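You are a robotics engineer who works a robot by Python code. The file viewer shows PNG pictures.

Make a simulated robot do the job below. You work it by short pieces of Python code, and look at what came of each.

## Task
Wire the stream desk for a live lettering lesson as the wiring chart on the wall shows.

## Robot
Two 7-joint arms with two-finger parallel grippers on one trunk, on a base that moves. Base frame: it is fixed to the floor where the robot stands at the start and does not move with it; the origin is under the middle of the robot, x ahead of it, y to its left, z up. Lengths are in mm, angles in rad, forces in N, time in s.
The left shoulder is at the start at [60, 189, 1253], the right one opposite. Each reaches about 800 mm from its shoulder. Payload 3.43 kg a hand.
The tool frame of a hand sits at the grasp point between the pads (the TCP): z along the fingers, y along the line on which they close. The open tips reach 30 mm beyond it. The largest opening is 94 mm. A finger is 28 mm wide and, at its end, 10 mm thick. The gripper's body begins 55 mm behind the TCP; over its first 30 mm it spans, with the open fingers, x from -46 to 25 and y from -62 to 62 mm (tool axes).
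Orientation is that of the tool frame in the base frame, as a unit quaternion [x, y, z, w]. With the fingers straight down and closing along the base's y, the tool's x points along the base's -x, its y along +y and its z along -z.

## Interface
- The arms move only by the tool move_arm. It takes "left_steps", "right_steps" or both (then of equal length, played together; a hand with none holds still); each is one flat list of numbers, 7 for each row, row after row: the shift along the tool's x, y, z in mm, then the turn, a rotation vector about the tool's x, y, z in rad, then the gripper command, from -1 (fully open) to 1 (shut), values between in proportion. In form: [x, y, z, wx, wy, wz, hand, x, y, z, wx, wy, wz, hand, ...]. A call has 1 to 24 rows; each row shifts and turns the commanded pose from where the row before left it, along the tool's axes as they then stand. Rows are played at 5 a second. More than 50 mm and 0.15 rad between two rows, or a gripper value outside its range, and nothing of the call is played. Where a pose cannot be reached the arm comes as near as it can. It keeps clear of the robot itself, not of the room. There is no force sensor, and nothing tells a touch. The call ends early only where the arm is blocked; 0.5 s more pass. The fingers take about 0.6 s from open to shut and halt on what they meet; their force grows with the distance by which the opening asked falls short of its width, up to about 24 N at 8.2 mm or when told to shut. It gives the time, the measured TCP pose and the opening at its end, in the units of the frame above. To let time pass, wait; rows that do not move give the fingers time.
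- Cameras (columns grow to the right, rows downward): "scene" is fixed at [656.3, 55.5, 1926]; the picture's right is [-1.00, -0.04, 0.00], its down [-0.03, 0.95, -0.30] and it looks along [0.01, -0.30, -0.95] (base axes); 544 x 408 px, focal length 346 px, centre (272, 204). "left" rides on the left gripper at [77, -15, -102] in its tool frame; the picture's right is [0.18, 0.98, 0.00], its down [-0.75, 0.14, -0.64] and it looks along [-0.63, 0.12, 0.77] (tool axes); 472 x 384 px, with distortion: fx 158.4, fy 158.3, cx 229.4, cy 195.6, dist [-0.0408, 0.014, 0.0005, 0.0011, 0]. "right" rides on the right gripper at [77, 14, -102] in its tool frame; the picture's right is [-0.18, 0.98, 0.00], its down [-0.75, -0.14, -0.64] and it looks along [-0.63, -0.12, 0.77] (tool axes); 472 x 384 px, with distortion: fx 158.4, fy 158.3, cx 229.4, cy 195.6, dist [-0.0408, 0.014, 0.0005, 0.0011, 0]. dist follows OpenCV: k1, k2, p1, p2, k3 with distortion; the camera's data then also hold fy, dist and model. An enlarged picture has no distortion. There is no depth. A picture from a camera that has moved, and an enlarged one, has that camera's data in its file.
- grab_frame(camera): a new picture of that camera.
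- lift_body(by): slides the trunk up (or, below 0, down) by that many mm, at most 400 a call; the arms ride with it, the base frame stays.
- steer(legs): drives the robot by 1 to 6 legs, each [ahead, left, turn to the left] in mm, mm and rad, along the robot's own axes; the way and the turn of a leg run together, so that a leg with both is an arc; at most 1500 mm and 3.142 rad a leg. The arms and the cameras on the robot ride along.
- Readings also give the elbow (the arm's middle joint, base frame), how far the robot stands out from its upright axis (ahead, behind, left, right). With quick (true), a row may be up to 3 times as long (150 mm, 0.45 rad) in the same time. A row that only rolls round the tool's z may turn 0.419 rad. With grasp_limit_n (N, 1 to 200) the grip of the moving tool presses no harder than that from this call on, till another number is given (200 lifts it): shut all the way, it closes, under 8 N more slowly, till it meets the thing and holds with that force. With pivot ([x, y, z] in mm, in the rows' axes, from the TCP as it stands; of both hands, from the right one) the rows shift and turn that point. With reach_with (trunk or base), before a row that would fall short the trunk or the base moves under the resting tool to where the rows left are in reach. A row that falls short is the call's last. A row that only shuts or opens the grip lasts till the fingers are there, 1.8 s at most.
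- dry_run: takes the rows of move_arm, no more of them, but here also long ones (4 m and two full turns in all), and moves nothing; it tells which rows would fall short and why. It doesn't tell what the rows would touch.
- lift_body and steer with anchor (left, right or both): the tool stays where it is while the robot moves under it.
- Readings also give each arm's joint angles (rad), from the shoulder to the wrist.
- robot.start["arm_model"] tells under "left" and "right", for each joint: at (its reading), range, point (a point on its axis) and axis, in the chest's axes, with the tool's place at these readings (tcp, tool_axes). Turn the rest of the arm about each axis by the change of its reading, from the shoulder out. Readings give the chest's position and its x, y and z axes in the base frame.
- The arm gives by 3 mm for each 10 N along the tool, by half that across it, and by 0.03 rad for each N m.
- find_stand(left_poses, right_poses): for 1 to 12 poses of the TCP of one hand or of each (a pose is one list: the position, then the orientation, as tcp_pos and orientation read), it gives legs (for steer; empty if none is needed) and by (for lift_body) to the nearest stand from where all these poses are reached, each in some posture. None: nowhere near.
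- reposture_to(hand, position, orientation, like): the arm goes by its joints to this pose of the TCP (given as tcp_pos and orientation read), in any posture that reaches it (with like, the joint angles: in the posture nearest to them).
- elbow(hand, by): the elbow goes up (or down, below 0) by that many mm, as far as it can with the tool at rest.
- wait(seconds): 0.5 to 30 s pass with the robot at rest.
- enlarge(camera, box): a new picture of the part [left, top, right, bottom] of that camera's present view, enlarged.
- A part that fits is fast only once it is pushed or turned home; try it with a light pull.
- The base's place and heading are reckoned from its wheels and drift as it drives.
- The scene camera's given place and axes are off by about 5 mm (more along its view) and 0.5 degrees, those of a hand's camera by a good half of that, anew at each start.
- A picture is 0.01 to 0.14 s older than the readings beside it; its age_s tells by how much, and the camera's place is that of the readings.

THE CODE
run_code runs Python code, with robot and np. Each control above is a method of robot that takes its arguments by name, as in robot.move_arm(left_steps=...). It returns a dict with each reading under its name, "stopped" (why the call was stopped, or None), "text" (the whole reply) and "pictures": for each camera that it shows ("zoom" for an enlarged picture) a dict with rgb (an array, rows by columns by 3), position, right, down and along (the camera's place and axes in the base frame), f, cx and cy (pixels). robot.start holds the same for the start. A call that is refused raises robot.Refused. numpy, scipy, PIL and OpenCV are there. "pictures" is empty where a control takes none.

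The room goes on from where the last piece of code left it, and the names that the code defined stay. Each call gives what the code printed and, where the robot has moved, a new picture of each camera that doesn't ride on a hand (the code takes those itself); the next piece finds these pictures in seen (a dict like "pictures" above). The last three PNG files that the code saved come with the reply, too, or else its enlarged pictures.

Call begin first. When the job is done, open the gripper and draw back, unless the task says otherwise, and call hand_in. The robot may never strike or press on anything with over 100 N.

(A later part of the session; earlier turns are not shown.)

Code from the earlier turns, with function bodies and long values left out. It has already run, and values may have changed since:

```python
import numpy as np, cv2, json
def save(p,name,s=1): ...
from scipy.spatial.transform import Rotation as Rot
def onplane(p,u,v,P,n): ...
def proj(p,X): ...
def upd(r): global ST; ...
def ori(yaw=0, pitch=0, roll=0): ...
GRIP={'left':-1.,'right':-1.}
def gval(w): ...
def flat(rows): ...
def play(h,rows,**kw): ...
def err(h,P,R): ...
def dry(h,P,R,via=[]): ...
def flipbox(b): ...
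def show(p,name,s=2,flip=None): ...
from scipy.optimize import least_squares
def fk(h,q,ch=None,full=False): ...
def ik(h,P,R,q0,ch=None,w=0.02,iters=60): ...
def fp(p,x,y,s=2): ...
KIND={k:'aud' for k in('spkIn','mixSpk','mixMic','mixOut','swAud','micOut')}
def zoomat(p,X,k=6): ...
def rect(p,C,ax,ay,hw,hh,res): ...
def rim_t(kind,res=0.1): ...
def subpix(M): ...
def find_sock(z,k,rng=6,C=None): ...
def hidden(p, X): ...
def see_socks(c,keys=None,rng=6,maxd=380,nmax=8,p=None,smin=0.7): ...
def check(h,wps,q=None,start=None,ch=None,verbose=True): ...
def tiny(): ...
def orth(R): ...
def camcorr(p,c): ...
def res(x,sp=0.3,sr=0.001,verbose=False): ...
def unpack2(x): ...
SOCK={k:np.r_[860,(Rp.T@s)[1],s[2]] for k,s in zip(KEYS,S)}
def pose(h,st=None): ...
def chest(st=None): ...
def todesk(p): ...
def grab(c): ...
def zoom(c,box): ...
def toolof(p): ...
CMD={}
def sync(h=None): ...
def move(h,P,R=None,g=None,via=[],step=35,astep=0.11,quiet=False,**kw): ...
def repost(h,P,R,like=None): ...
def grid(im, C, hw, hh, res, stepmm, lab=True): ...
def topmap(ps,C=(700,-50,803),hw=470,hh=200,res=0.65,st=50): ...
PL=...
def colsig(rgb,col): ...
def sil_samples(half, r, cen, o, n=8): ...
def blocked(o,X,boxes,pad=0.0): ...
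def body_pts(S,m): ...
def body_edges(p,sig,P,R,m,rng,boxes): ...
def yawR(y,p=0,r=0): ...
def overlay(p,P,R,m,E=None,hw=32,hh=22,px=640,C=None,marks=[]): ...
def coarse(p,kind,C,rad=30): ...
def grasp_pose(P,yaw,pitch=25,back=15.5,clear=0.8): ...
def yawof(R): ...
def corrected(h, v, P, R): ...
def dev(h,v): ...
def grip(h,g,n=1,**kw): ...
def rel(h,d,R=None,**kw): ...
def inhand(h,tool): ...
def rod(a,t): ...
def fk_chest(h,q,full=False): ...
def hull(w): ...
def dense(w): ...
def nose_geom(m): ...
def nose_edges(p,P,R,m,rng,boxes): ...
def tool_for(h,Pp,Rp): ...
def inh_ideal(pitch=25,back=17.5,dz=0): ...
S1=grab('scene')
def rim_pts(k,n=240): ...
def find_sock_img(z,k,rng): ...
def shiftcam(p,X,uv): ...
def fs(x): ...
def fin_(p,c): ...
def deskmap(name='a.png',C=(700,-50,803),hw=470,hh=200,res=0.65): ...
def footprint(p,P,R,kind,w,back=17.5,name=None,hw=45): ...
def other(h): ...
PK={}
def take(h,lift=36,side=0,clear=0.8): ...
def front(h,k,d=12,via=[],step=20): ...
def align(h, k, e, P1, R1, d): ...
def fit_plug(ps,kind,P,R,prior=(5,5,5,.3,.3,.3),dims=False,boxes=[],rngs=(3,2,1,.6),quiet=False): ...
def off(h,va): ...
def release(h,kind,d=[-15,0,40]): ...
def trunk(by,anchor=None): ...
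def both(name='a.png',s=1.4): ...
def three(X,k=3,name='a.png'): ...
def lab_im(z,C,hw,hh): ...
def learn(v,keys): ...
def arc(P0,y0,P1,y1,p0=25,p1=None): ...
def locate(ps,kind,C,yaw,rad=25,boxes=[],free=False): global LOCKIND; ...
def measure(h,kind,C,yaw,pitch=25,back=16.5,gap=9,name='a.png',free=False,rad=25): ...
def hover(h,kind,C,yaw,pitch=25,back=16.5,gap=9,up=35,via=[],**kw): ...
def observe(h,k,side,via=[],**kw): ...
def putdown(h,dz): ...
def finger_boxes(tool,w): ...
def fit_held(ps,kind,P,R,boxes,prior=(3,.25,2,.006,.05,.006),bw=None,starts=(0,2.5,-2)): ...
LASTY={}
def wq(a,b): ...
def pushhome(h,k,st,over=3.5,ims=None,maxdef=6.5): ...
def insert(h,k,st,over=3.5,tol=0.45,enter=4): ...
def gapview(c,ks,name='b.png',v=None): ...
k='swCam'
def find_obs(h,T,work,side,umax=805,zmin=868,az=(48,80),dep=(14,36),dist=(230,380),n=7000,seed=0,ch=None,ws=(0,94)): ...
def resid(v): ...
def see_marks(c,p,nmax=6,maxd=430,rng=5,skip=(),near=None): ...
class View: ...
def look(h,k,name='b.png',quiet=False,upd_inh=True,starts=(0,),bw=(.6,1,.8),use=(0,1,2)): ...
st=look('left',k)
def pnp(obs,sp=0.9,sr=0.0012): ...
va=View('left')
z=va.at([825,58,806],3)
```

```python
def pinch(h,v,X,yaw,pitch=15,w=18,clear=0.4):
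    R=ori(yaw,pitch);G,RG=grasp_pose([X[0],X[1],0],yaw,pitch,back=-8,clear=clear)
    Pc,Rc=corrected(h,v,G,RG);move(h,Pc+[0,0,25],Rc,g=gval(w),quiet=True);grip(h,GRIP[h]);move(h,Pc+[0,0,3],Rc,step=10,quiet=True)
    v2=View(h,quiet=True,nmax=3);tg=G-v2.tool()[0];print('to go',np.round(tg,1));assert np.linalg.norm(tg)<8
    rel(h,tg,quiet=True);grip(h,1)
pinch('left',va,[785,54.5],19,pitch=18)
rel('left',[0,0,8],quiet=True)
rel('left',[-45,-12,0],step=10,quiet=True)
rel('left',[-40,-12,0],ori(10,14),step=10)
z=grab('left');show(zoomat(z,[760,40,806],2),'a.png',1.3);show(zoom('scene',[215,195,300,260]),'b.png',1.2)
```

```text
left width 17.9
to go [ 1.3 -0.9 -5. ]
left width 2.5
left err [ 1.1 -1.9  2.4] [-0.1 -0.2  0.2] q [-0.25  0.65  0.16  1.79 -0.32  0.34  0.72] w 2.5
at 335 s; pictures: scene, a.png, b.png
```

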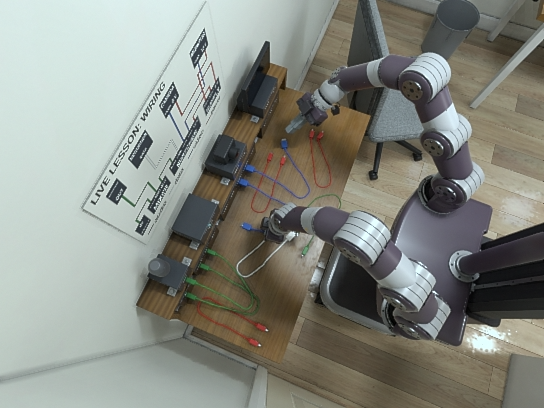

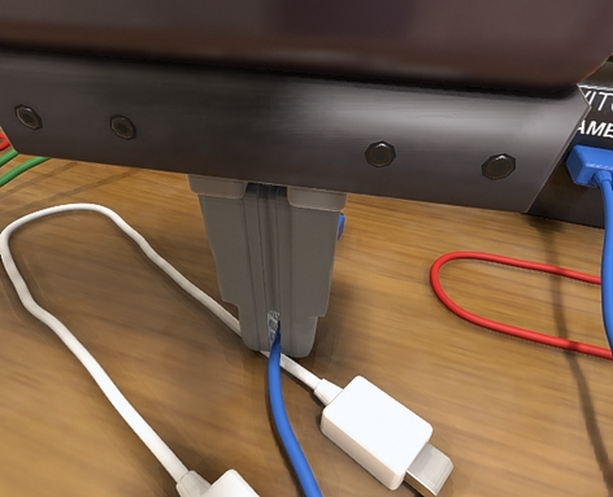

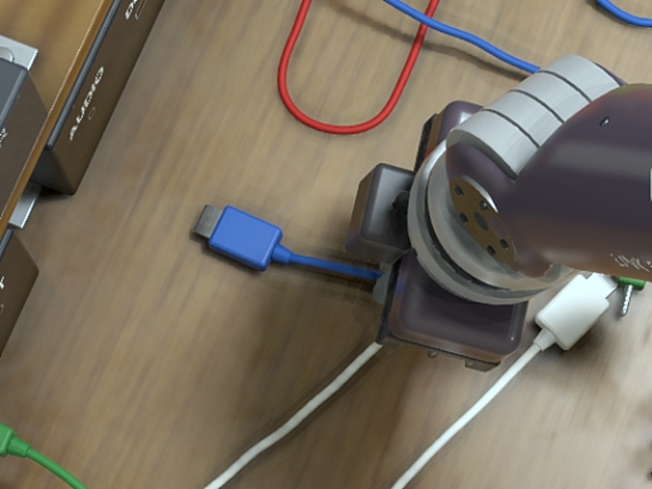

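```python
def scene_find(kind,C,rad=40):
    z=zoomat(S1,[C[0],C[1],806],4.5);c=coarse(z,kind,C,rad);print('scene',np.round(c,1));return c
grip('left',gval(20));rel('left',[0,0,45],step=15,quiet=True)
c=scene_find('vid',[780,35])
hover('left','vid',c,-3,back=17,via=[([735,c[1],885],ori(0,20))])
```

```text
left width 19.5
scene [779.3  45.1 806.2]
left maxerr 0.0 min|j6| 0.16 j6max 0.44 max|j5| 0.34 max|j7| 0.58 zmin 806 umax 786 vmax 110 qend [-0.17  0.65  0.33  1.58 -0.34  0.16  0.46]
left err [ 0.2 -2.6  1.7] [-0.2 -0.3  0.1] q [-0.16  0.66  0.13  1.71 -0.26  0.21  0.37] w 42.7
vid at [792.   40.9 806. ] ypr [-17.2   0.4   0. ] score 38
at 338 s; pictures: scene, a.png
```

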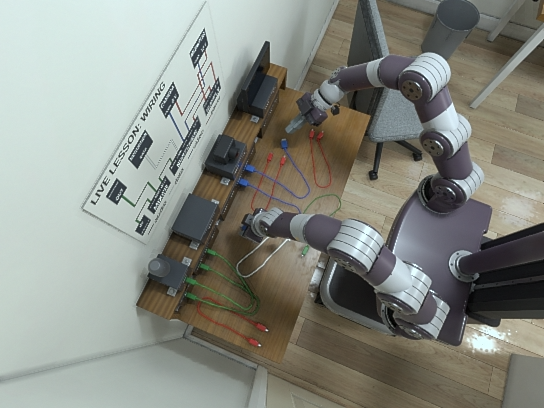

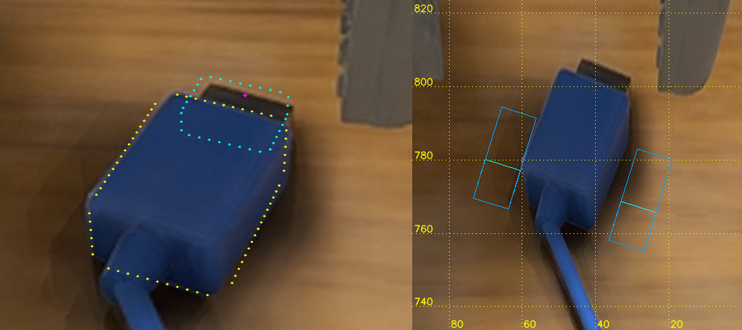

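```python
trunk(-35,'both')
hover('left','vid',c,-16,back=17)
take('left')
k='camV'
w=arc(CMD['left'][0],-16,[770,-20,945],-6)+arc([770,-20,945],-6,[790,-88,955],0)
front('left',k,d=10,via=w,step=15)
observe('left',k,-1,zmin=900)
st=look('left',k,starts=(0,2,-2));print(LASTY)
```

```text
chest [ 200.  -62. 1009.] L [765.  48. 867.] R [ 750. -306.  936.]
left maxerr 0.0 min|j6| 0.22 j6max 0.30 max|j5| 0.30 max|j7| 0.43 zmin 806 umax 798 vmax 125 qend [-0.11  0.59  0.29  1.61  0.3   0.22 -0.43]
left err [ 0.1 -0.6  1.2] [-0.1 -0.1  0.5] q [-0.11  0.62  0.07  1.74  0.25  0.29 -0.39] w 42.7
vid at [791.7  40.1 806. ] ypr [-21.    0.4   0.1] score 34
left width 28.8
to go [ 0.9 -0.9 -2.7]
left width 19.2
left err [ 1.   1.1 -0.2] [-0.  -0.1  0.6] q [-0.09  0.62  0.09  1.72  0.35  0.31 -0.57] w 19.2
left maxerr 0.0 min|j6| 0.34 j6max 0.82 max|j5| 0.27 max|j7| 0.61 zmin 855 umax 830 vmax 118 qend [-0.43  0.68  0.22  1.03 -0.25  0.82  0.57]
left err [ 2.3 -0.4  1.1] [-0.   0.2  0.4] q [-0.43  0.82 -0.1   1.26 -0.26  0.78  0.58] w 19.2
obs [ 774. -312.  971.] yaw/pitch [22. 35.] w 0 az/dep/L [ 53.  14. 334.] q [ 0.24  0.42  0.16  1.6   0.7   0.56 -1.17]
right maxerr 0.0 min|j6| 0.56 j6max 0.84 max|j5| 1.14 max|j7| 2.02 zmin 920 umax 814 vmax -250 qend [ 0.24  0.42  0.16  1.6   0.7   0.56 -1.17]
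right err [ 1.3 -3.  -1.7] [-0.4 -0.1 -0.1] q [ 0.24  0.6  -0.19  1.8   0.73  0.55 -1.2 ] w 0.0
left pnp ['cam8', 'swCam*', 'swScr*', 'swDisk', 'sw12'] [-0.7 -0.3  0.1  0.1 -0.7 -0.1] res 0.03
right pnp ['camV', 'cam8', 'swCam*', 'swScr*', 'swDisk'] [ 0.3 -0.4  0.2  0.3 -0.2 -0.1] res 0.06
held: shift [-0.16 -0.2  -0.51] turn [-0.1  2.  -0. ] n [13, 18, 15] [0, 3, 6] tip-sock [-12.36  -1.03  -2.02] ypr [-0.5  1.7 -0.1] gap 22.2
{'right': np.float64(0.11454890023676265), 'left': -0.22}
at 350 s; pictures: scene, a.png, b.png
```

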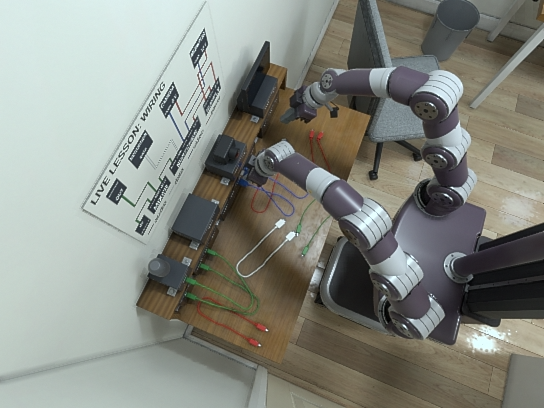

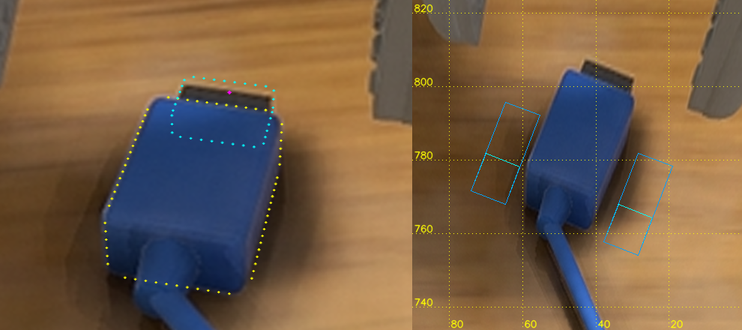

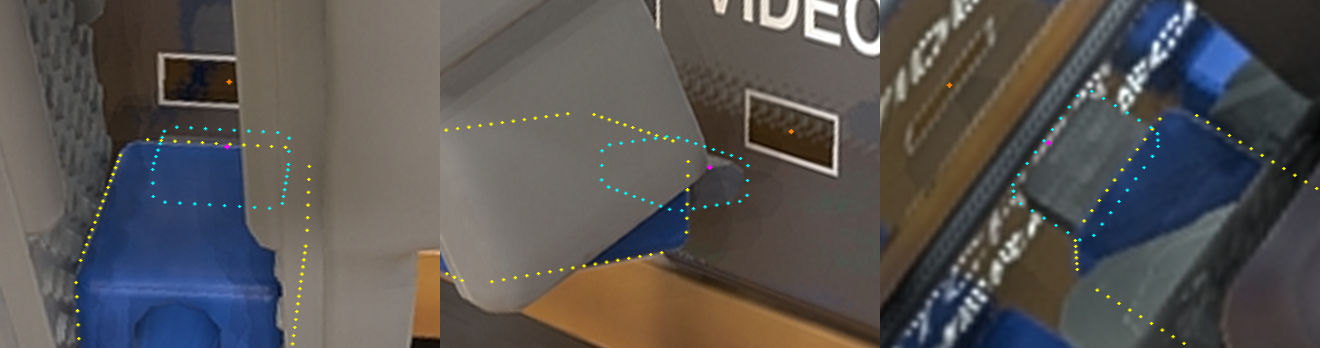

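```python
vb=st[4];z=vb.at([850,-105,1000],3);zs=zoomat(S1,[860,-105,1000],6)
Pt,Rt=st[3].tool();B=np.array([Pt+Rt@[x,y,zz]+[22.2,0,2] for x,y,zz in[(-46,-18,-55),(-46,18,-55),(-48,-18,-90),(-48,18,-90),(-25,-55,-55)]]);print(B)
save(np.hstack([overlay(p,None,None,None,C=[855,-105,1000],hw=70,hh=60,px=600,marks=list(B)) for p in(z,zs)]),'a.png')
```

```text
[[ 848.855 -109.539 1023.755]
 [ 849.145  -73.54  1023.779]
 [ 835.715 -109.454 1056.257]
 [ 836.005  -73.455 1056.28 ]
 [ 829.569 -146.379 1014.762]]
at 350 s; pictures: a.png
```

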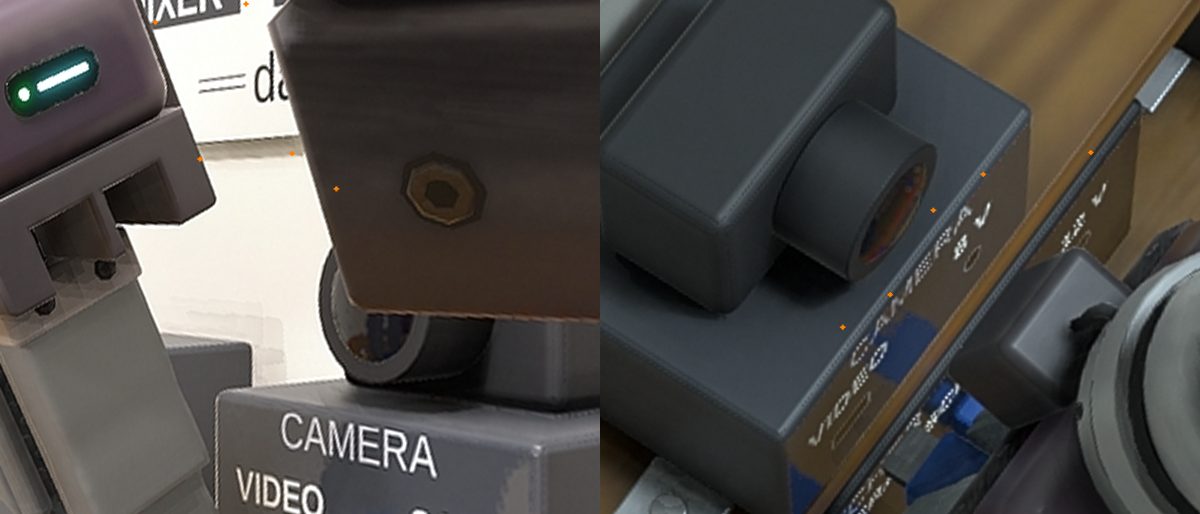

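```python
insert('left',k,st)
```

```text
held: shift [ 0.04 -0.1   0.  ] turn [-0.1 -0.   0.1] n [13, 17, 16] [0, 2, 4] tip-sock [-2.   -0.09 -1.3 ] ypr [0.2 0.4 0.2] gap 11.8
held: shift [-0.09 -0.12  0.01] turn [-0.1  0.4  0. ] n [13, 17, 16] [0, 2, 6] tip-sock [-2.77  0.44  0.88] ypr [0.1 0.6 0.2] gap 12.6
held: shift [-0.06 -0.07 -0.04] turn [-0.1 -0.4  0.1] n [13, 17, 16] [0, 0, 6] tip-sock [-3.77 -0.31  0.27] ypr [0.2 0.3 0.2] gap 13.6
held: shift [-0.04 -0.06  0.06] turn [-0.1  0.1  0.2] n [14, 17, 15] [0, 1, 3] tip-sock [ 2.54 -0.33 -0.01] ypr [0.2 0.7 0.2] gap 7.3
defl [-1.3 -0.2  0.1]
held: shift [ 0.19 -0.21  0.  ] turn [-0.1 -1.  -0. ] n [13, 17, 4] [0, 0, 0] tip-sock [ 9.55 -0.23  0.46] ypr [0.1 0.  0.1] gap 0.3
defl -3.8
held: shift [-0.04 -0.11  0.02] turn [-0.   0.3  0. ] n [12, 16, 2] [0, 0, 0] tip-sock [ 9.68 -0.11  0.41] ypr [ 0.2 -0.3  0. ] gap 0.1
pull defl 1.4
camV HOME
at 356 s; pictures: scene, b.png
```

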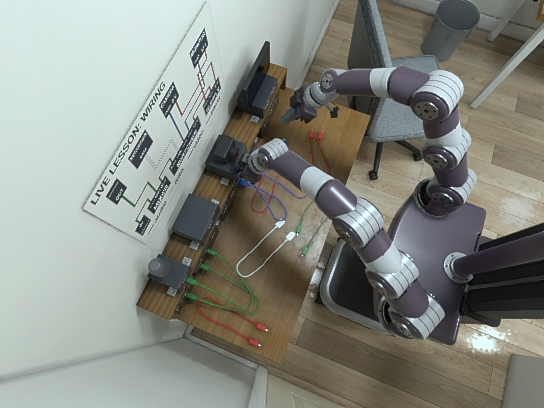

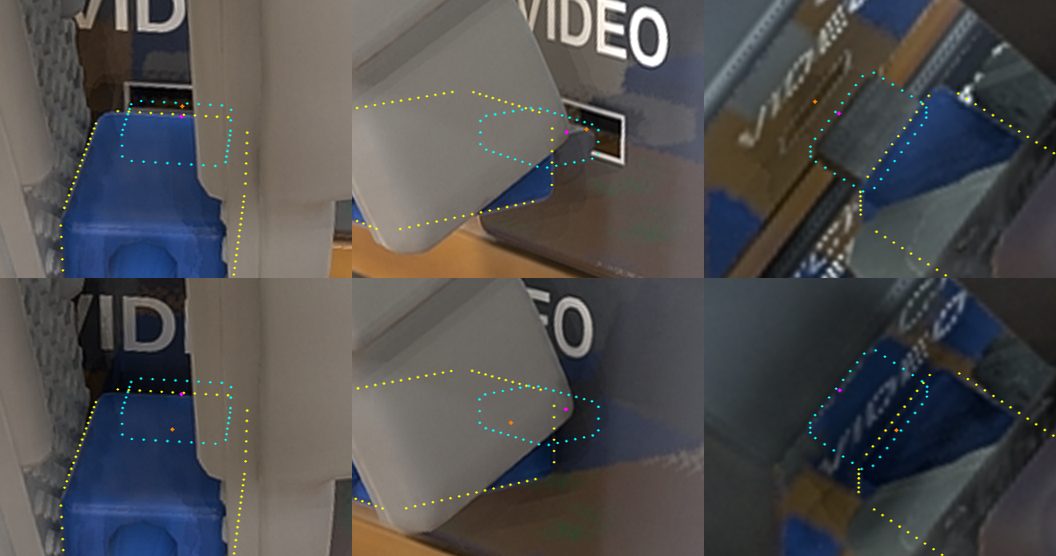

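```python
release('left','vid')
move('left',[640,350,1000],ori(0,20),via=[([760,-60,1020],ori(0,22)),([720,150,1010],ori(0,20))])
a=grab('left');Pt,Rt=toolof(a)
for x,y in[(272,289),(673,333)]:
    print(Rt.T@(onplane(*fp(a,x,y,2),Pt+Rt@[0,0,-55],Rt[:,2])-Pt))
for x,y in[(227,210),(718,257)]:
    print(Rt.T@(onplane(*fp(a,x,y,2),Pt+Rt@[25,0,0],Rt[:,0])-Pt))
deskmap(C=(690,-80,803),hw=330,hh=185,res=0.6)
```

```text
left width 31.8
left err [ 0.2 -0.4  0.7] [ 0.1 -0.1  0.3] q [ 0.64  0.3   0.04  1.77  0.29  0.78 -0.82] w 31.8
[ 23.777  47.869 -55.   ]
[ 22.743 -48.    -55.   ]
[ 25.     45.906 -74.788]
[ 25.    -46.768 -73.921]
at 362 s; pictures: scene, a.png
```

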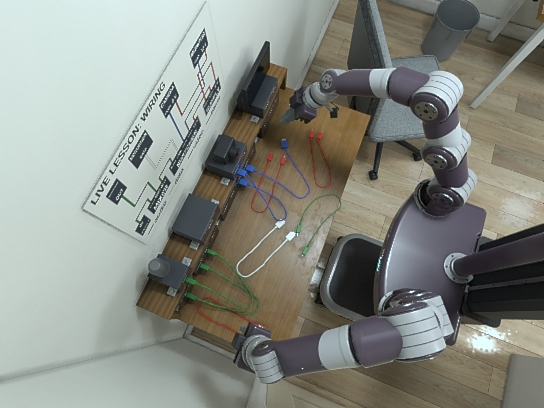

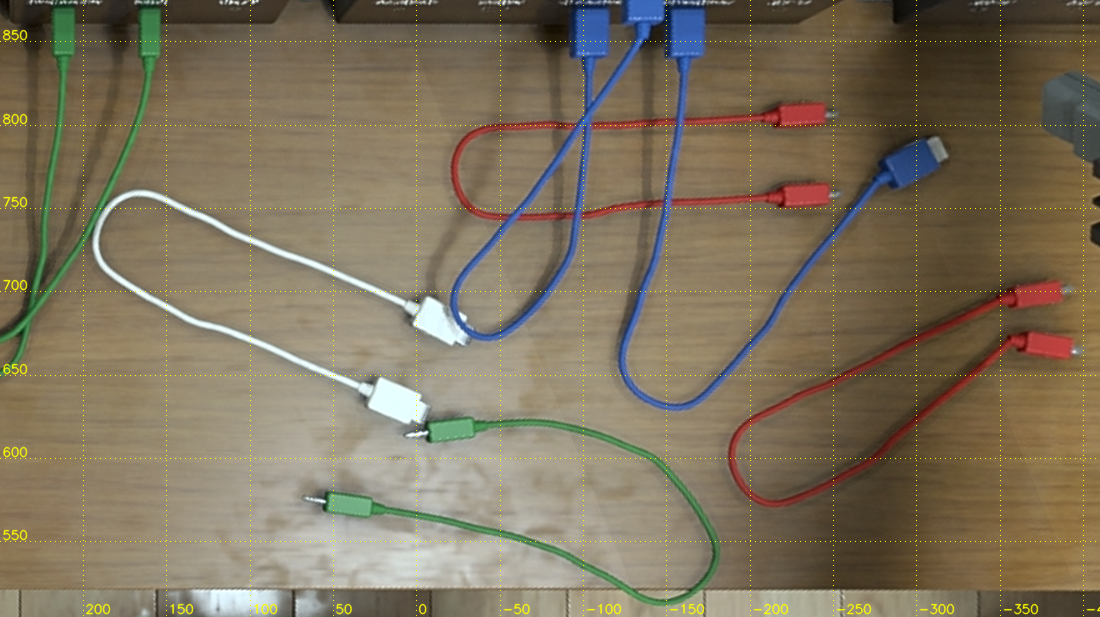

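```python
trunk(90)
w=arc(CMD['left'][0],0,[680,120,980],-50,20,12)+arc([680,120,980],-50,[650,40,900],-113,12,30)
hover('left','usb',[635,12],-113,pitch=30,back=17,via=w)
```

```text
chest [ 199.  -62. 1099.] L [ 641.  349. 1087.] R [ 775. -307. 1061.]
left maxerr 0.0 min|j6| 0.63 j6max 0.92 max|j5| 0.70 max|j7| 2.55 zmin 807 umax 742 vmax 398 qend [ 0.    0.79  0.38  1.51  0.7   0.8  -2.55]
left err [-1.1 -1.2 -2. ] [-0.1  0.1 -0.3] q [ 0.    0.7   0.35  1.57  0.66  0.84 -2.49] w 40.9
usb at [628.4   2.8 806.2] ypr [-118.3   -0.1   -0.3] score 22
at 369 s; pictures: scene, a.png
```

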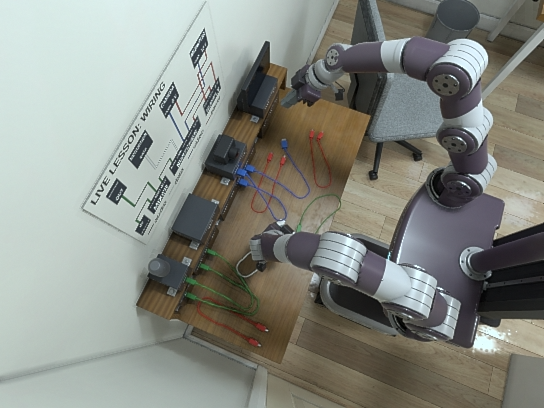

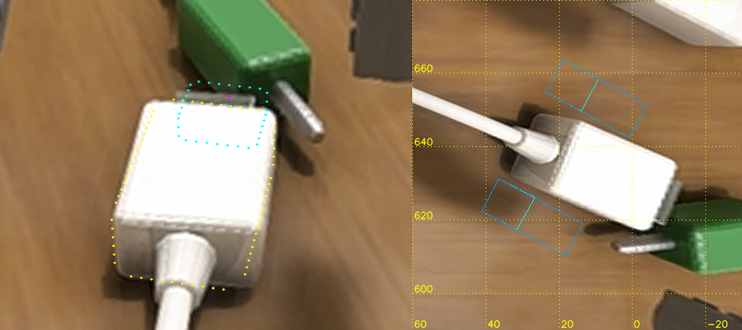

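```python
def colsig(rgb,col):
    f=rgb.astype(np.float32);R,G,B=f[...,0],f[...,1],f[...,2];s=R+G+B+30
    if col=='g': x=((G-np.maximum(R,B))/s+0.02)/0.16
    if col=='r': x=((R-2.0*G)/s)/0.14+0.05
    if col=='b': x=((B-R)/s-0.06)/0.2
    if col=='w': x=np.minimum((B/(R+5)-0.6)/0.18,(f.min(2)-70)/50)
    return np.clip(x,0,1)
d=PK['left'];za=d['va'].at([635,12,806],2.5)
P,R,mm,E=fit_plug([za],'usb',d['P'],yawR(-113),prior=(4,4,.1,.01,.01,.3),dims=True,rngs=(3,2,1.2,.8,.8))
save(overlay(za,P,R,mm,hw=24,hh=20,px=450),'a.png')
```

```text
plug [628.6   1.  806.2] ypr [-113.4   -0.    -0.1] n [51] med 0.05 {'L': 28.71, 'W': 19.41, 'H': 13.11}
at 369 s; pictures: a.png
```

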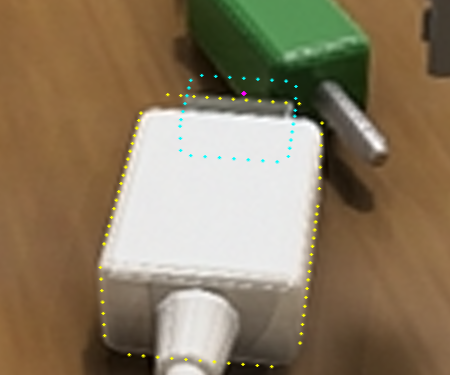

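```python
def colsig(rgb,col):
    f=rgb.astype(np.float32);R,G,B=f[...,0],f[...,1],f[...,2];s=R+G+B+30
    if col=='g': x=((G-np.maximum(R,B))/s+0.02)/0.16
    if col=='r': x=((R-2.0*G)/s)/0.14+0.05
    if col=='b': x=((B-R)/s-0.06)/0.2
    if col=='w': x=np.clip((B/(R+5)-0.6)/0.18,0,1)*np.clip((f.min(2)-75)/110,0,1)
    return np.clip(x,0,1)
PL['usb'].update(W=19,L=28,H=12)
d['P']=P-R[:,0]*1.2;d['R']=R
take('left',lift=45)
k='swDisk'
w=arc(CMD['left'][0],-113,[700,10,900],-65,30,14)+arc([700,10,900],-65,[745,15,895],5,14,14)
e,q=check('left',w)
move('left',*w[-1],via=w[:-1],step=15,astep=.09)
trunk(-80,'left')
deskmap(C=(690,20,803),hw=250,hh=185,res=0.7)
```

```text
left width 27.9
to go [-0.5 -1.3 -4.3]
left width 19.2
left err [ 1.  -0.7 -0.5] [-0.2  0.1  0.1] q [ 0.01  0.68  0.36  1.57  0.64  0.87 -2.49] w 19.2
left maxerr 0.0 min|j6| 0.40 j6max 0.84 max|j5| 0.70 max|j7| 2.45 zmin 852 umax 778 vmax 186 qend [-0.25  0.7   0.28  1.48 -0.19  0.47  0.51]
left err [-0.5 -0.3  0.6] [-0.2  0.2 -0.1] q [-0.25  0.74  0.18  1.56 -0.2   0.45  0.52] w 19.1
chest [ 198.  -62. 1020.] L [746.  16. 898.] R [ 773. -308.  981.]
at 382 s; pictures: scene, a.png
```

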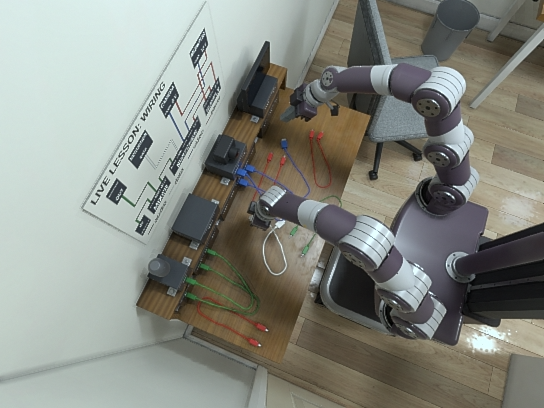

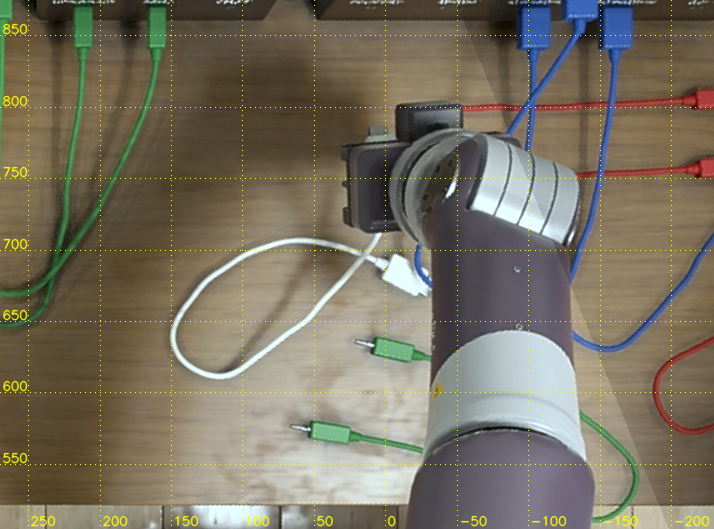

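```python
Tt=tool_for('left',SOCK[k]+[-35,30,0],np.eye(3))
front('left',k,d=10,via=[Tt],step=12)
observe('left',k,-1,zmin=900,umax=790)
st=look('left',k,starts=(0,2,-2));print(LASTY)
show(st[4].raw,'a.png',1.5)
```

```text
left maxerr 0.0 min|j6| 0.30 j6max 0.57 max|j5| 0.53 max|j7| 0.77 zmin 842 umax 828 vmax 74 qend [-0.34  0.7   0.27  1.35 -0.49  0.37  0.77]
left err [1.6 0.6 2. ] [-0.1 -0.2 -0.2] q [-0.34  0.77  0.11  1.46 -0.53  0.35  0.81] w 19.1
obs [ 749. -248.  937.] yaw/pitch [49. 47.] w 0 az/dep/L [ 57.  16. 375.] q [ 0.26  0.5   0.22  1.7   1.26  0.78 -2.12]
right maxerr 0.0 min|j6| 0.56 j6max 0.78 max|j5| 1.25 max|j7| 2.11 zmin 916 umax 813 vmax -195 qend [ 0.26  0.46  0.29  1.66  1.25  0.78 -2.11]
right err [ 0.5  1.6 -1.6] [0.2 0.2 0. ] q [ 0.26  0.64 -0.06  1.87  1.28  0.77 -2.15] w 0.0
left pnp ['swScr*', 'sw12', 'mixOut', 'mixSpk*'] [ 0.   0.3 -0.5 -0.3  1.   0.5] res 0.13
right pnp ['swDisk', 'swScr*', 'sw12', 'sup19', 'monV'] [ 0.7  0.3  0.4 -0.7  0.4  0.5] res 0.09
held: shift [ 0.74  0.23 -0.99] turn [-0.  -0.5 -0. ] n [8, 4, 16] [0, 3, 5] tip-sock [-11.13   0.07  -3.18] ypr [ 0.1 -0.2  0.1] gap 20.9
{'right': np.float64(0.11454890023676265), 'left': 0.22}
at 386 s; pictures: scene, b.png, a.png
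```

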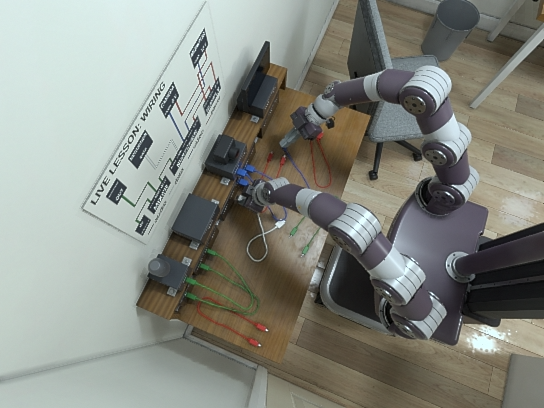

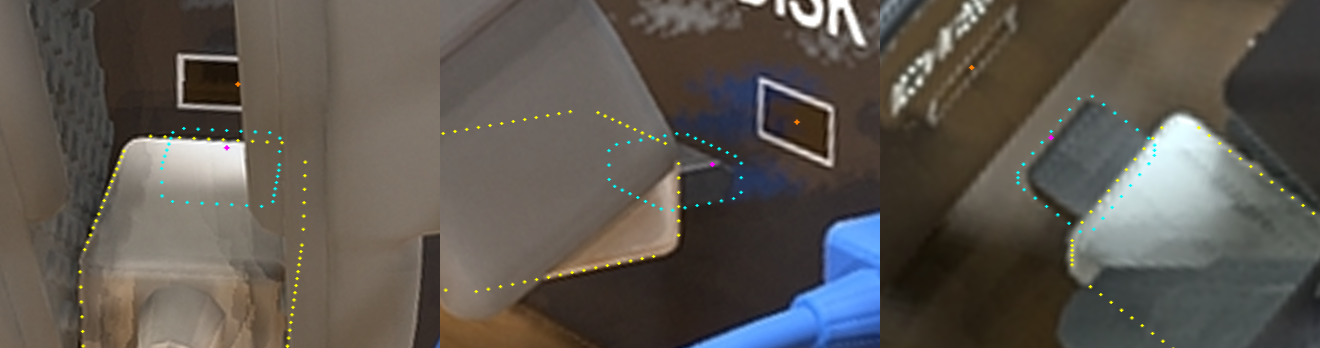

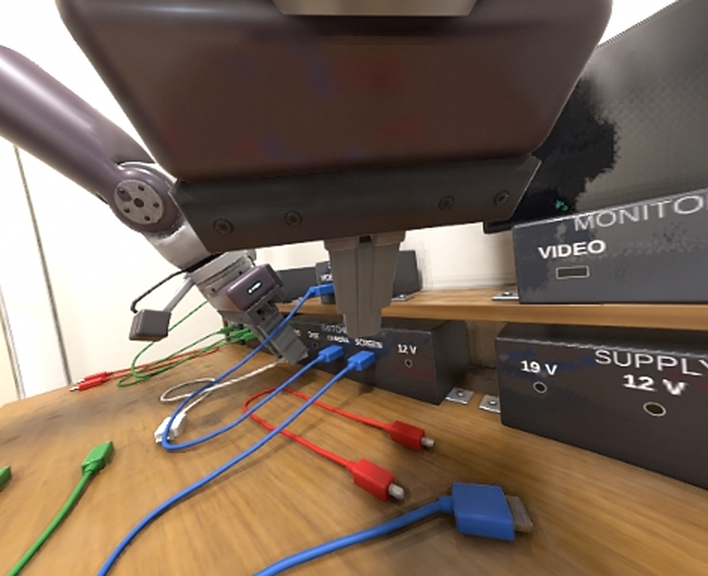

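```python
PL['usb'].update(W=19.8)
insert('left',k,st)
```

```text
held: shift [-0.41  0.19  0.48] turn [-0.   0.5  0.1] n [9, 5, 12] [0, 2, 5] tip-sock [-1.88 -0.11  0.95] ypr [0.2 0.1 0.1] gap 11.7
held: shift [0.17 0.1  0.06] turn [-0.   1.6 -0. ] n [8, 5, 13] [0, 2, 5] tip-sock [-2.83  0.69 -1.48] ypr [0.1 1.8 0.2] gap 12.6
held: shift [0.06 0.13 0.07] turn [-0. -0.  0.] n [9, 5, 16] [0, 2, 6] tip-sock [-3.28 -0.79  1.12] ypr [ 0.1 -0.1  0.1] gap 13.1
held: shift [-0.01  0.11 -0.04] turn [-0.  -0.3 -0. ] n [7, 5, 16] [0, 2, 6] tip-sock [-3.36  0.52 -0.44] ypr [ 0.1 -0.4  0.1] gap 13.2
held: shift [-0.21  0.18  0.3 ] turn [-0.   1.   0.1] n [8, 4, 11] [0, 1, 4] tip-sock [ 2.53  0.32 -0.41] ypr [0.1 0.8 0.1] gap 7.3
defl [-1.2  0.   0.1]
held: shift [ 0.05 -0.   -0.14] turn [-0.   0.2  0. ] n [8, 0, 9] [0, 0, 0] tip-sock [ 9.41 -0.15 -0.55] ypr [0.2 1.4 0.2] gap 0.4
defl -3.7
held: shift [0.03 0.01 0.03] turn [-0.   0.2  0. ] n [8, 1, 9] [0, 0, 0] tip-sock [ 9.41 -0.11 -0.46] ypr [0.1 0.9 0.2] gap 0.4
pull defl 1.2
swDisk HOME
at 393 s; pictures: scene, b.png
```

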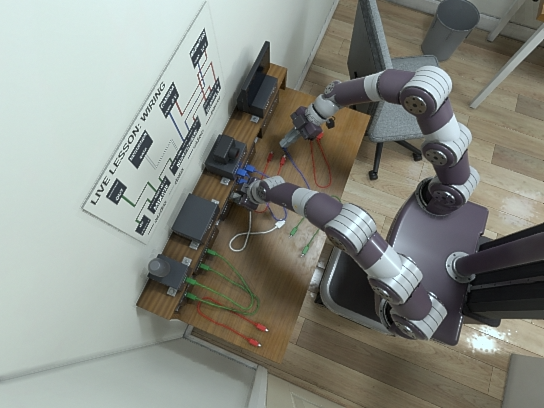

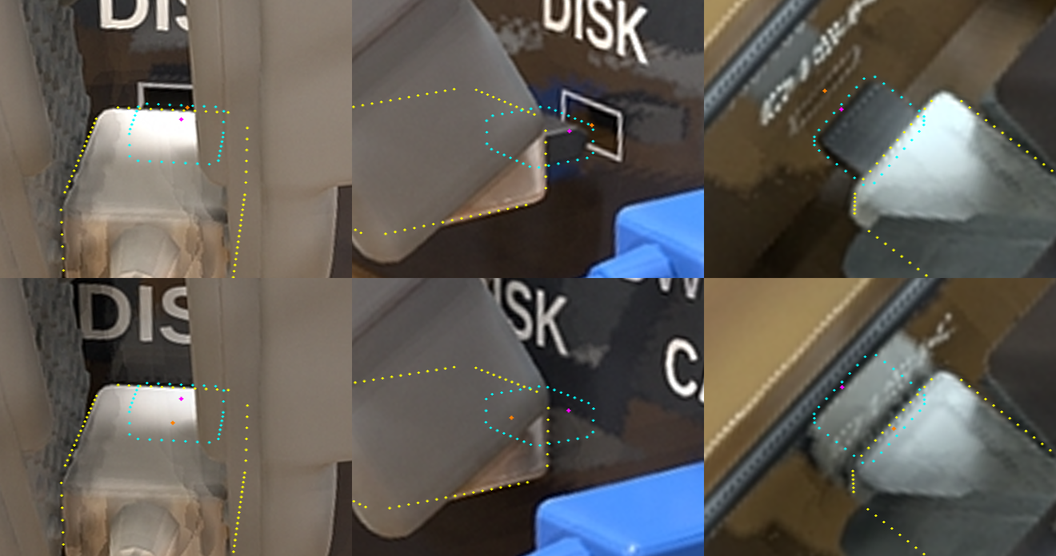

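```python
def align(h,k,e,P1,R1,d):
    m=PL[KIND[k]];Pc,Rc=CMD[h];dR=R1.T;tip=P1+R1@[m['n'],0,0]
    if np.linalg.norm(Rot.from_matrix(dR).as_rotvec())<np.radians(0.8): dR=np.eye(3)
    dl=(SOCK[k]-[d,0,0])-tip
    if np.linalg.norm(dl)<3: dl*=0.65
    move(h,tip+dl+dR@(Pc-tip),dR@Rc,step=4,quiet=True)
release('left','usb',d=[-16,0,16]);rel('left',[-20,35,25],step=12,quiet=True)
move('left',[640,350,1000],ori(0,20),via=[([760,40,970],ori(0,18)),([720,150,1010],ori(0,18))])
gapview('right',['swDisk'])
deskmap(C=(690,-20,803),hw=300,hh=185,res=0.6)
```

```text
left width 31.9
left err [ 1.4 -0.3  3. ] [-0.3 -0.4  0. ] q [ 0.64  0.3   0.05  1.79  0.3   0.73 -0.82] w 31.9
at 399 s; pictures: scene, b.png, a.png
```

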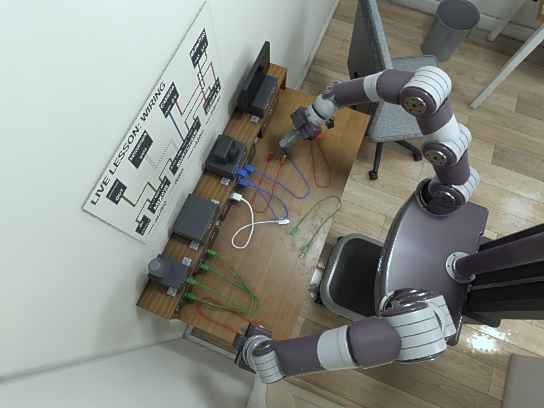

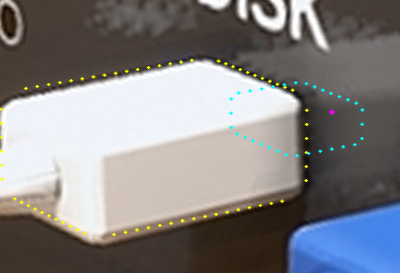

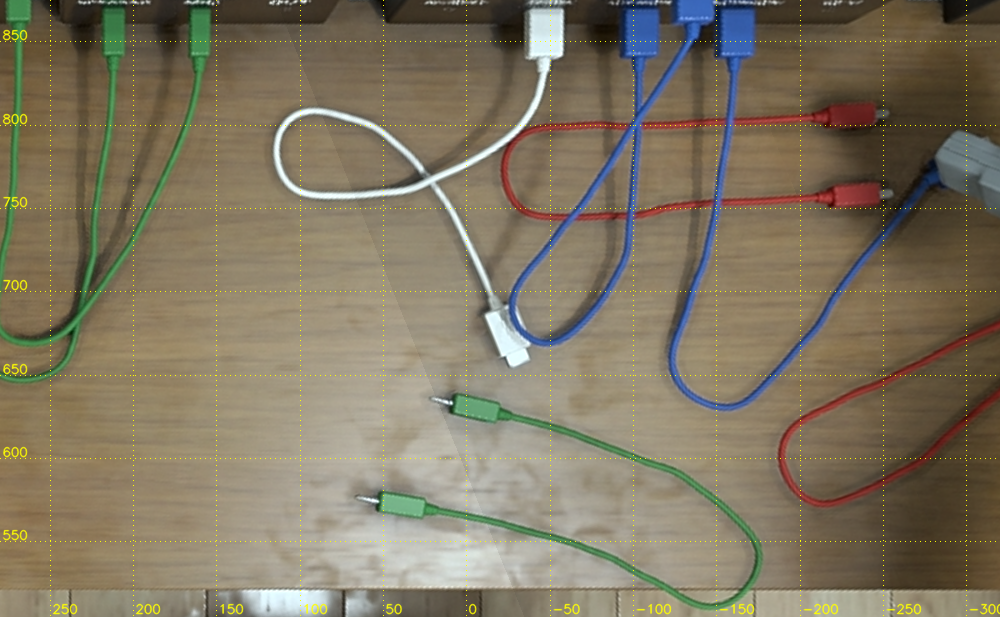

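```python
trunk(50)
w=[([700,120,980],ori(15,12)),([705,-10,880],ori(24,12))];check('left',w)
move('left',*w[1],via=w[:1],g=gval(30))
va=View('left',quiet=True);z=va.at([715,-8,803],2)
save(topmap([va.p,z],(715,-5,803),60,60,0.25,20),'b.png')
```

```text
chest [ 198.  -61. 1066.] L [ 638.  351. 1046.] R [ 749. -250.  987.]
left maxerr 0.0 min|j6| 0.55 j6max 0.72 max|j5| 0.29 max|j7| 1.02 zmin 851 umax 744 vmax 398 qend [-0.35  0.62  0.27  1.57 -0.29  0.55  1.02]
left err [-2.1  1.8 -2.2] [ 0.6  0.  -0.3] q [-0.35  0.67  0.15  1.65 -0.28  0.54  1.01] w 30.3
at 404 s; pictures: scene, b.png
```

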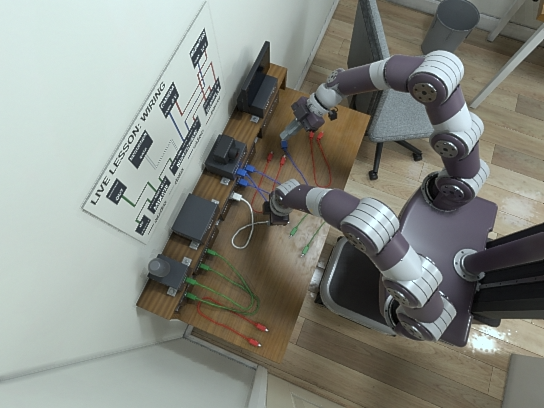

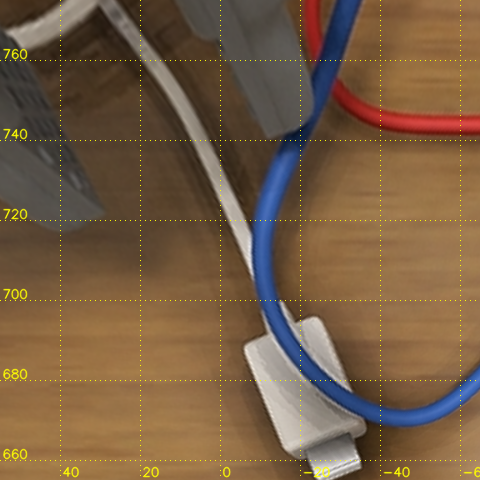

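```python
pinch('left',va,[729,1.5],24,pitch=12,w=15)
rel('left',[0,0,7],quiet=True)
P=CMD['left'][0];w=arc(P,24,P+[-25,85,0],72,12,10);check('left',w)
move('left',*w[-1],via=w[:-1],step=10,astep=.07)
grip('left',gval(18));rel('left',[0,0,60],step=15,quiet=True)
move('left',[640,330,1020],ori(0,15),via=[([690,130,980],ori(40,12))])
deskmap(C=(690,-20,803),hw=300,hh=185,res=0.7)
```

```text
left width 15.0
to go [ 0.2  1.8 -2.8]
left width 3.1
left maxerr 0.0 min|j6| 0.52 j6max 0.61 max|j5| 0.32 max|j7| 1.67 zmin 808 umax 772 vmax 129 qend [-0.15  0.69  0.34  1.5  -0.3   0.61  1.67]
left err [-3.3  1.9 -1.7] [ 0.1  0.1 -0.1] q [-0.15  0.76  0.22  1.58 -0.31  0.58  1.69] w 3.1
left width 18.0
left err [-1.1 -1.2 -0.1] [ 0.6  0.4 -0.2] q [ 0.57  0.32  0.11  1.78  0.22  0.72 -0.71] w 18.0
at 415 s; pictures: scene, a.png
```

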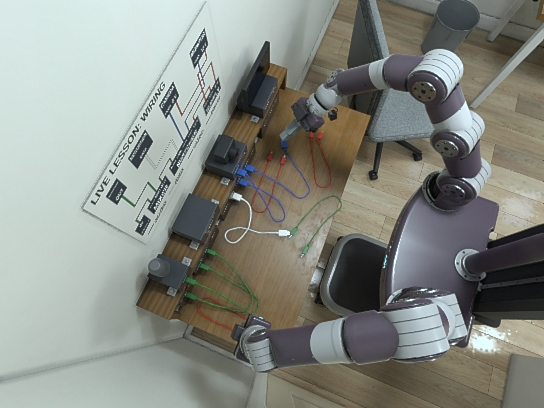

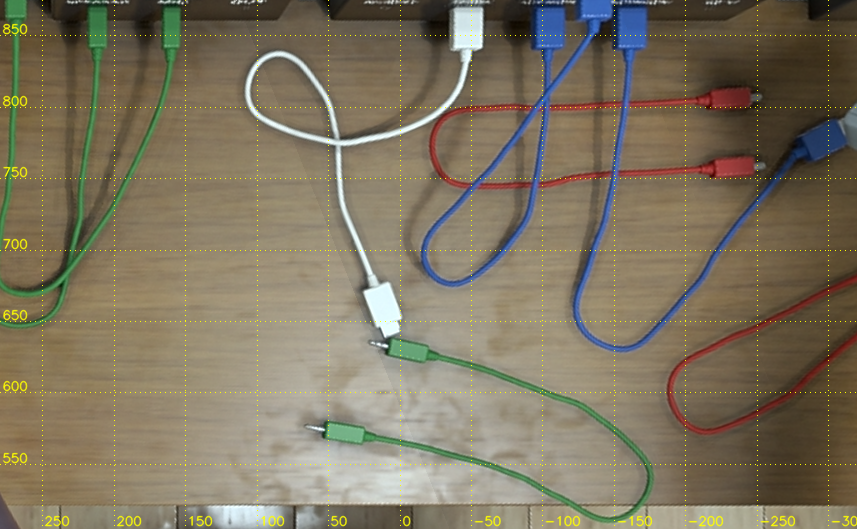

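```python
move('right',[640,-380,1000],ori(10,15),g=-1)
trunk(50)
w=arc(CMD['left'][0],0,[640,120,980],40,15,12)+arc([640,120,980],40,[575,20,900],87,12,25)
hover('left','aud',[572,39],87,via=w)
```

```text
right err [ 0.2 -0.9  3.6] [-0.2  0.4  0. ] q [ 0.38  0.41 -0.11  2.05  0.27  0.58 -0.78] w 93.9
chest [ 198.  -61. 1114.] L [ 642.  330. 1072.] R [ 640. -379. 1046.]
left maxerr 0.0 min|j6| 0.48 j6max 0.73 max|j5| 0.71 max|j7| 2.73 zmin 806 umax 690 vmax 378 qend [-0.54  0.66  0.51  1.71 -0.71  0.61  2.73]
left err [ 1.9 -0.9  1.4] [ 0.1  0.2 -0.1] q [-0.54  0.56  0.51  1.75 -0.66  0.65  2.68] w 35.7
aud2 at [573.   51.5 806.7] ypr [80.5  0.1  0. ] score 48
at 423 s; pictures: scene, a.png
```

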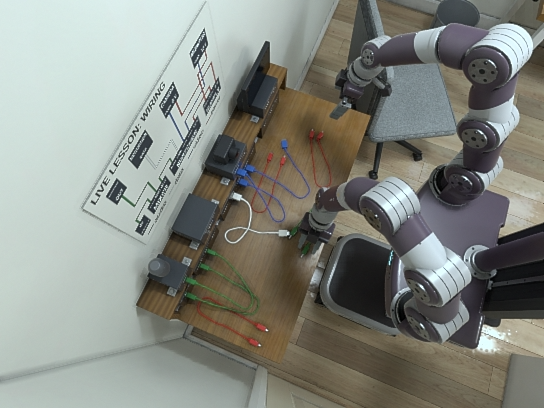

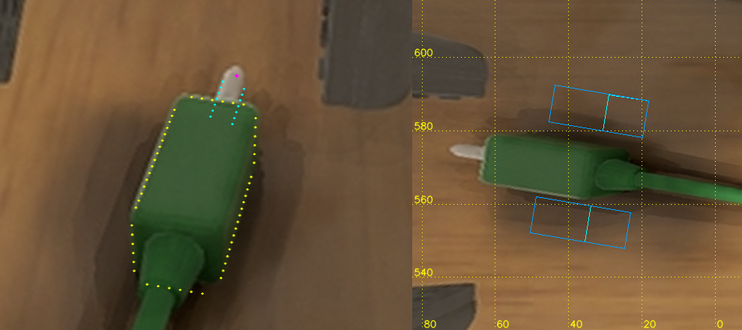

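```python
take('left',lift=45)
k='mixOut'
w=arc(CMD['left'][0],81,[650,125,895],50,25,18)+arc([650,125,895],50,[750,125,890],15,18,18)
e,q=check('left',w)
move('left',*w[-1],via=w[:-1],step=15,astep=.09)
trunk(-95,'left')
front('left',k,d=14,step=12)
deskmap(C=(690,-20,803),hw=300,hh=185,res=0.7)
```

```text
left width 21.0
to go [-1.4  0.4 -3.3]
left width 11.7
left err [ 1.4 -0.4  0.2] [ 0.  -0.1  0.3] q [-0.56  0.51  0.51  1.8  -0.73  0.63  2.63] w 11.7
left maxerr 0.0 min|j6| 0.26 j6max 0.60 max|j5| 0.97 max|j7| 2.58 zmin 852 umax 782 vmax 187 qend [-0.03  0.72  0.28  1.58 -0.35  0.28  0.62]
left err [-0.5 -0.1  0.2] [-0.1 -0.1  0.2] q [-0.02  0.84  0.02  1.75 -0.38  0.25  0.65] w 11.7
chest [ 198.  -63. 1024.] L [750. 126. 890.] R [ 640. -380.  953.]
left maxerr 0.0 min|j6| 0.34 j6max 0.45 max|j5| 0.19 max|j7| 0.40 zmin 841 umax 822 vmax 185 qend [-0.01  0.65  0.25  1.46 -0.03  0.34  0.05]
left err [-0.1 -0.3  2.2] [0.1 0.1 0.2] q [-0.01  0.8  -0.05  1.65 -0.02  0.31  0.05] w 11.7
at 437 s; pictures: scene, a.png
```

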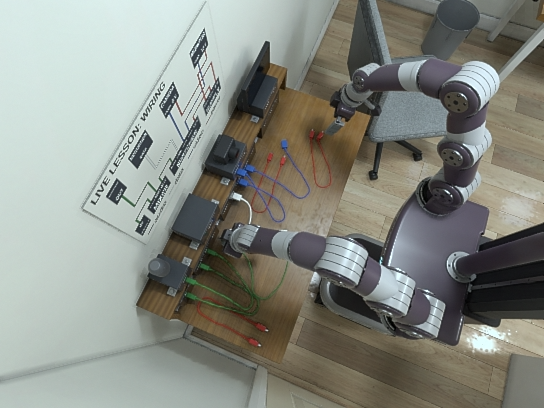

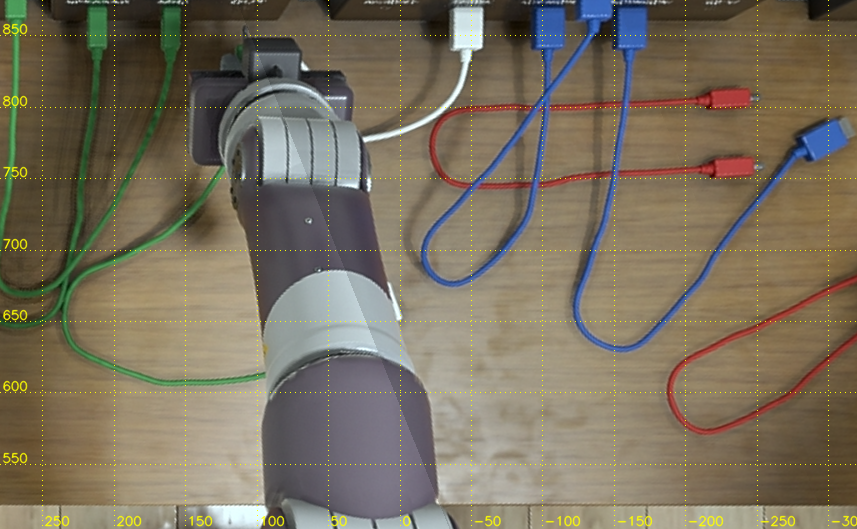

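```python
observe('left',k,-1,zmin=915,umax=775,via=[([660,-200,1000],ori(45,25))])
st=look('left',k,starts=(0,2,-2));print(LASTY)
show(st[4].raw,'a.png',1.5)
```

```text
obs [705. -16. 950.] yaw/pitch [81. 42.] w 94 az/dep/L [ 55.  23. 337.] q [-0.25  0.54  0.2   1.54  0.99  0.83 -1.88]
right maxerr 0.0 min|j6| 0.61 j6max 0.83 max|j5| 0.99 max|j7| 1.88 zmin 927 umax 765 vmax 13 qend [-0.25  0.54  0.21  1.54  0.99  0.83 -1.88]
right err [1.5 0.  2.7] [ 0.2 -0.2 -0.1] q [-0.24  0.65 -0.02  1.68  1.01  0.82 -1.91] w 93.9
left pnp ['swAud', 'mixSpk*', 'swDisk*', 'swCam*', 'spkIn*'] [ 1.1 -1.5 -0.4  0.8 -1.6 -0.6] res 0.17
right pnp ['mixOut', 'swAud'] [ 1.2 -0.3  0.7  0.1  0.7  0.2] res 0.01
held: shift [ 3.29  0.09 -0.19] turn [-0.   1.2  0.1] n [4, 6, 0] [0, 11, 4] tip-sock [-11.91  -0.57  -2.08] ypr [-0.1  1.2 -0.2] gap 25.9
{'right': np.float64(0.11454890023676265), 'left': 0.11}
at 440 s; pictures: scene, b.png, a.png
```

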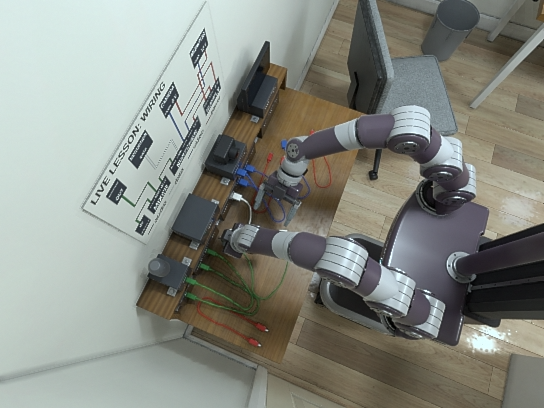

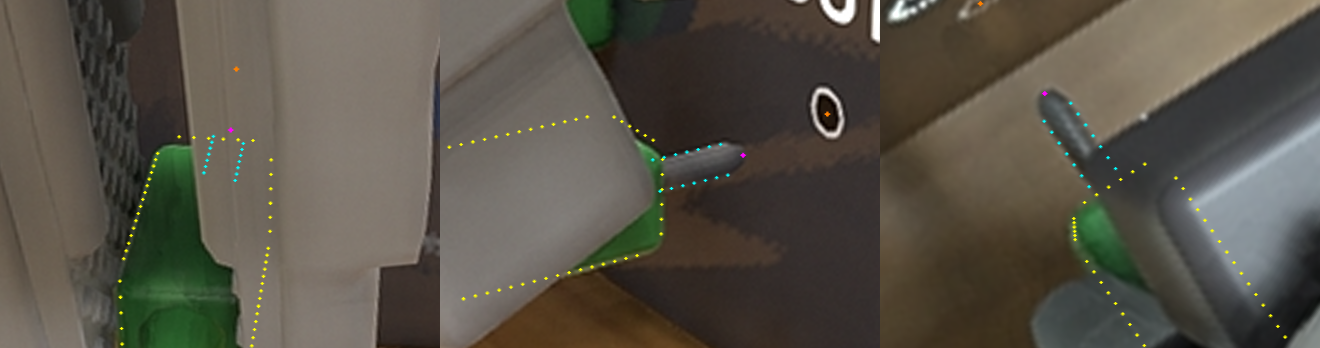

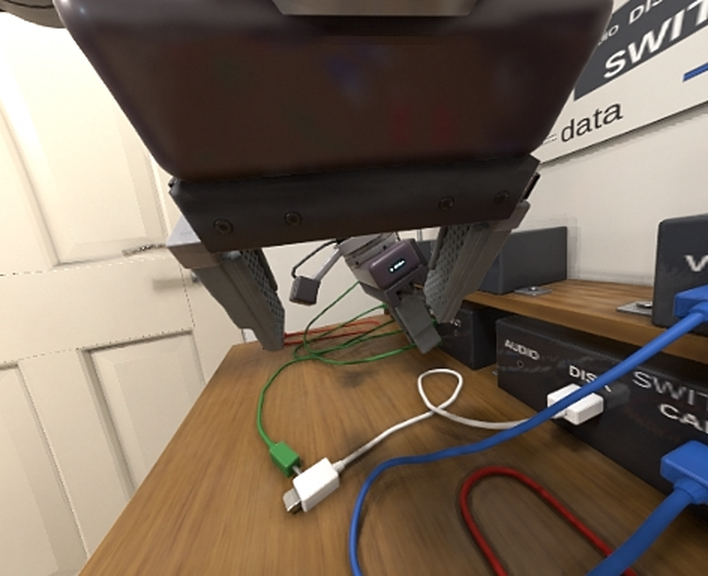

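```python
PK['left']['kind']='aud'
st=look('left',k,quiet=True)
insert('left',k,st)
```

```text
held: shift [-0.32  0.05 -0.22] turn [-0.  -0.3  0. ] n [5, 6, 0] [0, 10, 2] tip-sock [-12.23  -0.63  -2.13] ypr [-0.1  0.9 -0.2] gap 26.2
held: shift [ 0.16  0.05 -0.23] turn [-0.  -0.7  0. ] n [5, 6, 2] [0, 10, 4] tip-sock [-3.21  0.25  0.1 ] ypr [-0.1 -0.5  0.1] gap 17.2
held: shift [ 0.1  -0.   -0.06] turn [ 0.   0.2 -0. ] n [4, 6, 0] [0, 6, 0] tip-sock [ 3.72 -0.1   0.05] ypr [-0.3  0.   0.1] gap 10.3
defl [-0.3 -0.1  0.3]
held: shift [ 0.11 -0.   -0.09] turn [ 0.  0. -0.] n [4, 5, 0] [0, 0, 0] tip-sock [13.75 -0.01  0.04] ypr [-0.1  0.3 -0.2] gap 0.3
defl -3.7
held: shift [ 0.32 -0.01 -0.26] turn [ 0.   0.5 -0. ] n [4, 6, 0] [0, 0, 0] tip-sock [14.15 -0.08 -0.38] ypr [-0.2 -0.  -0.2] gap -0.2
pull defl 1.2
mixOut HOME
at 445 s; pictures: scene, b.png
```

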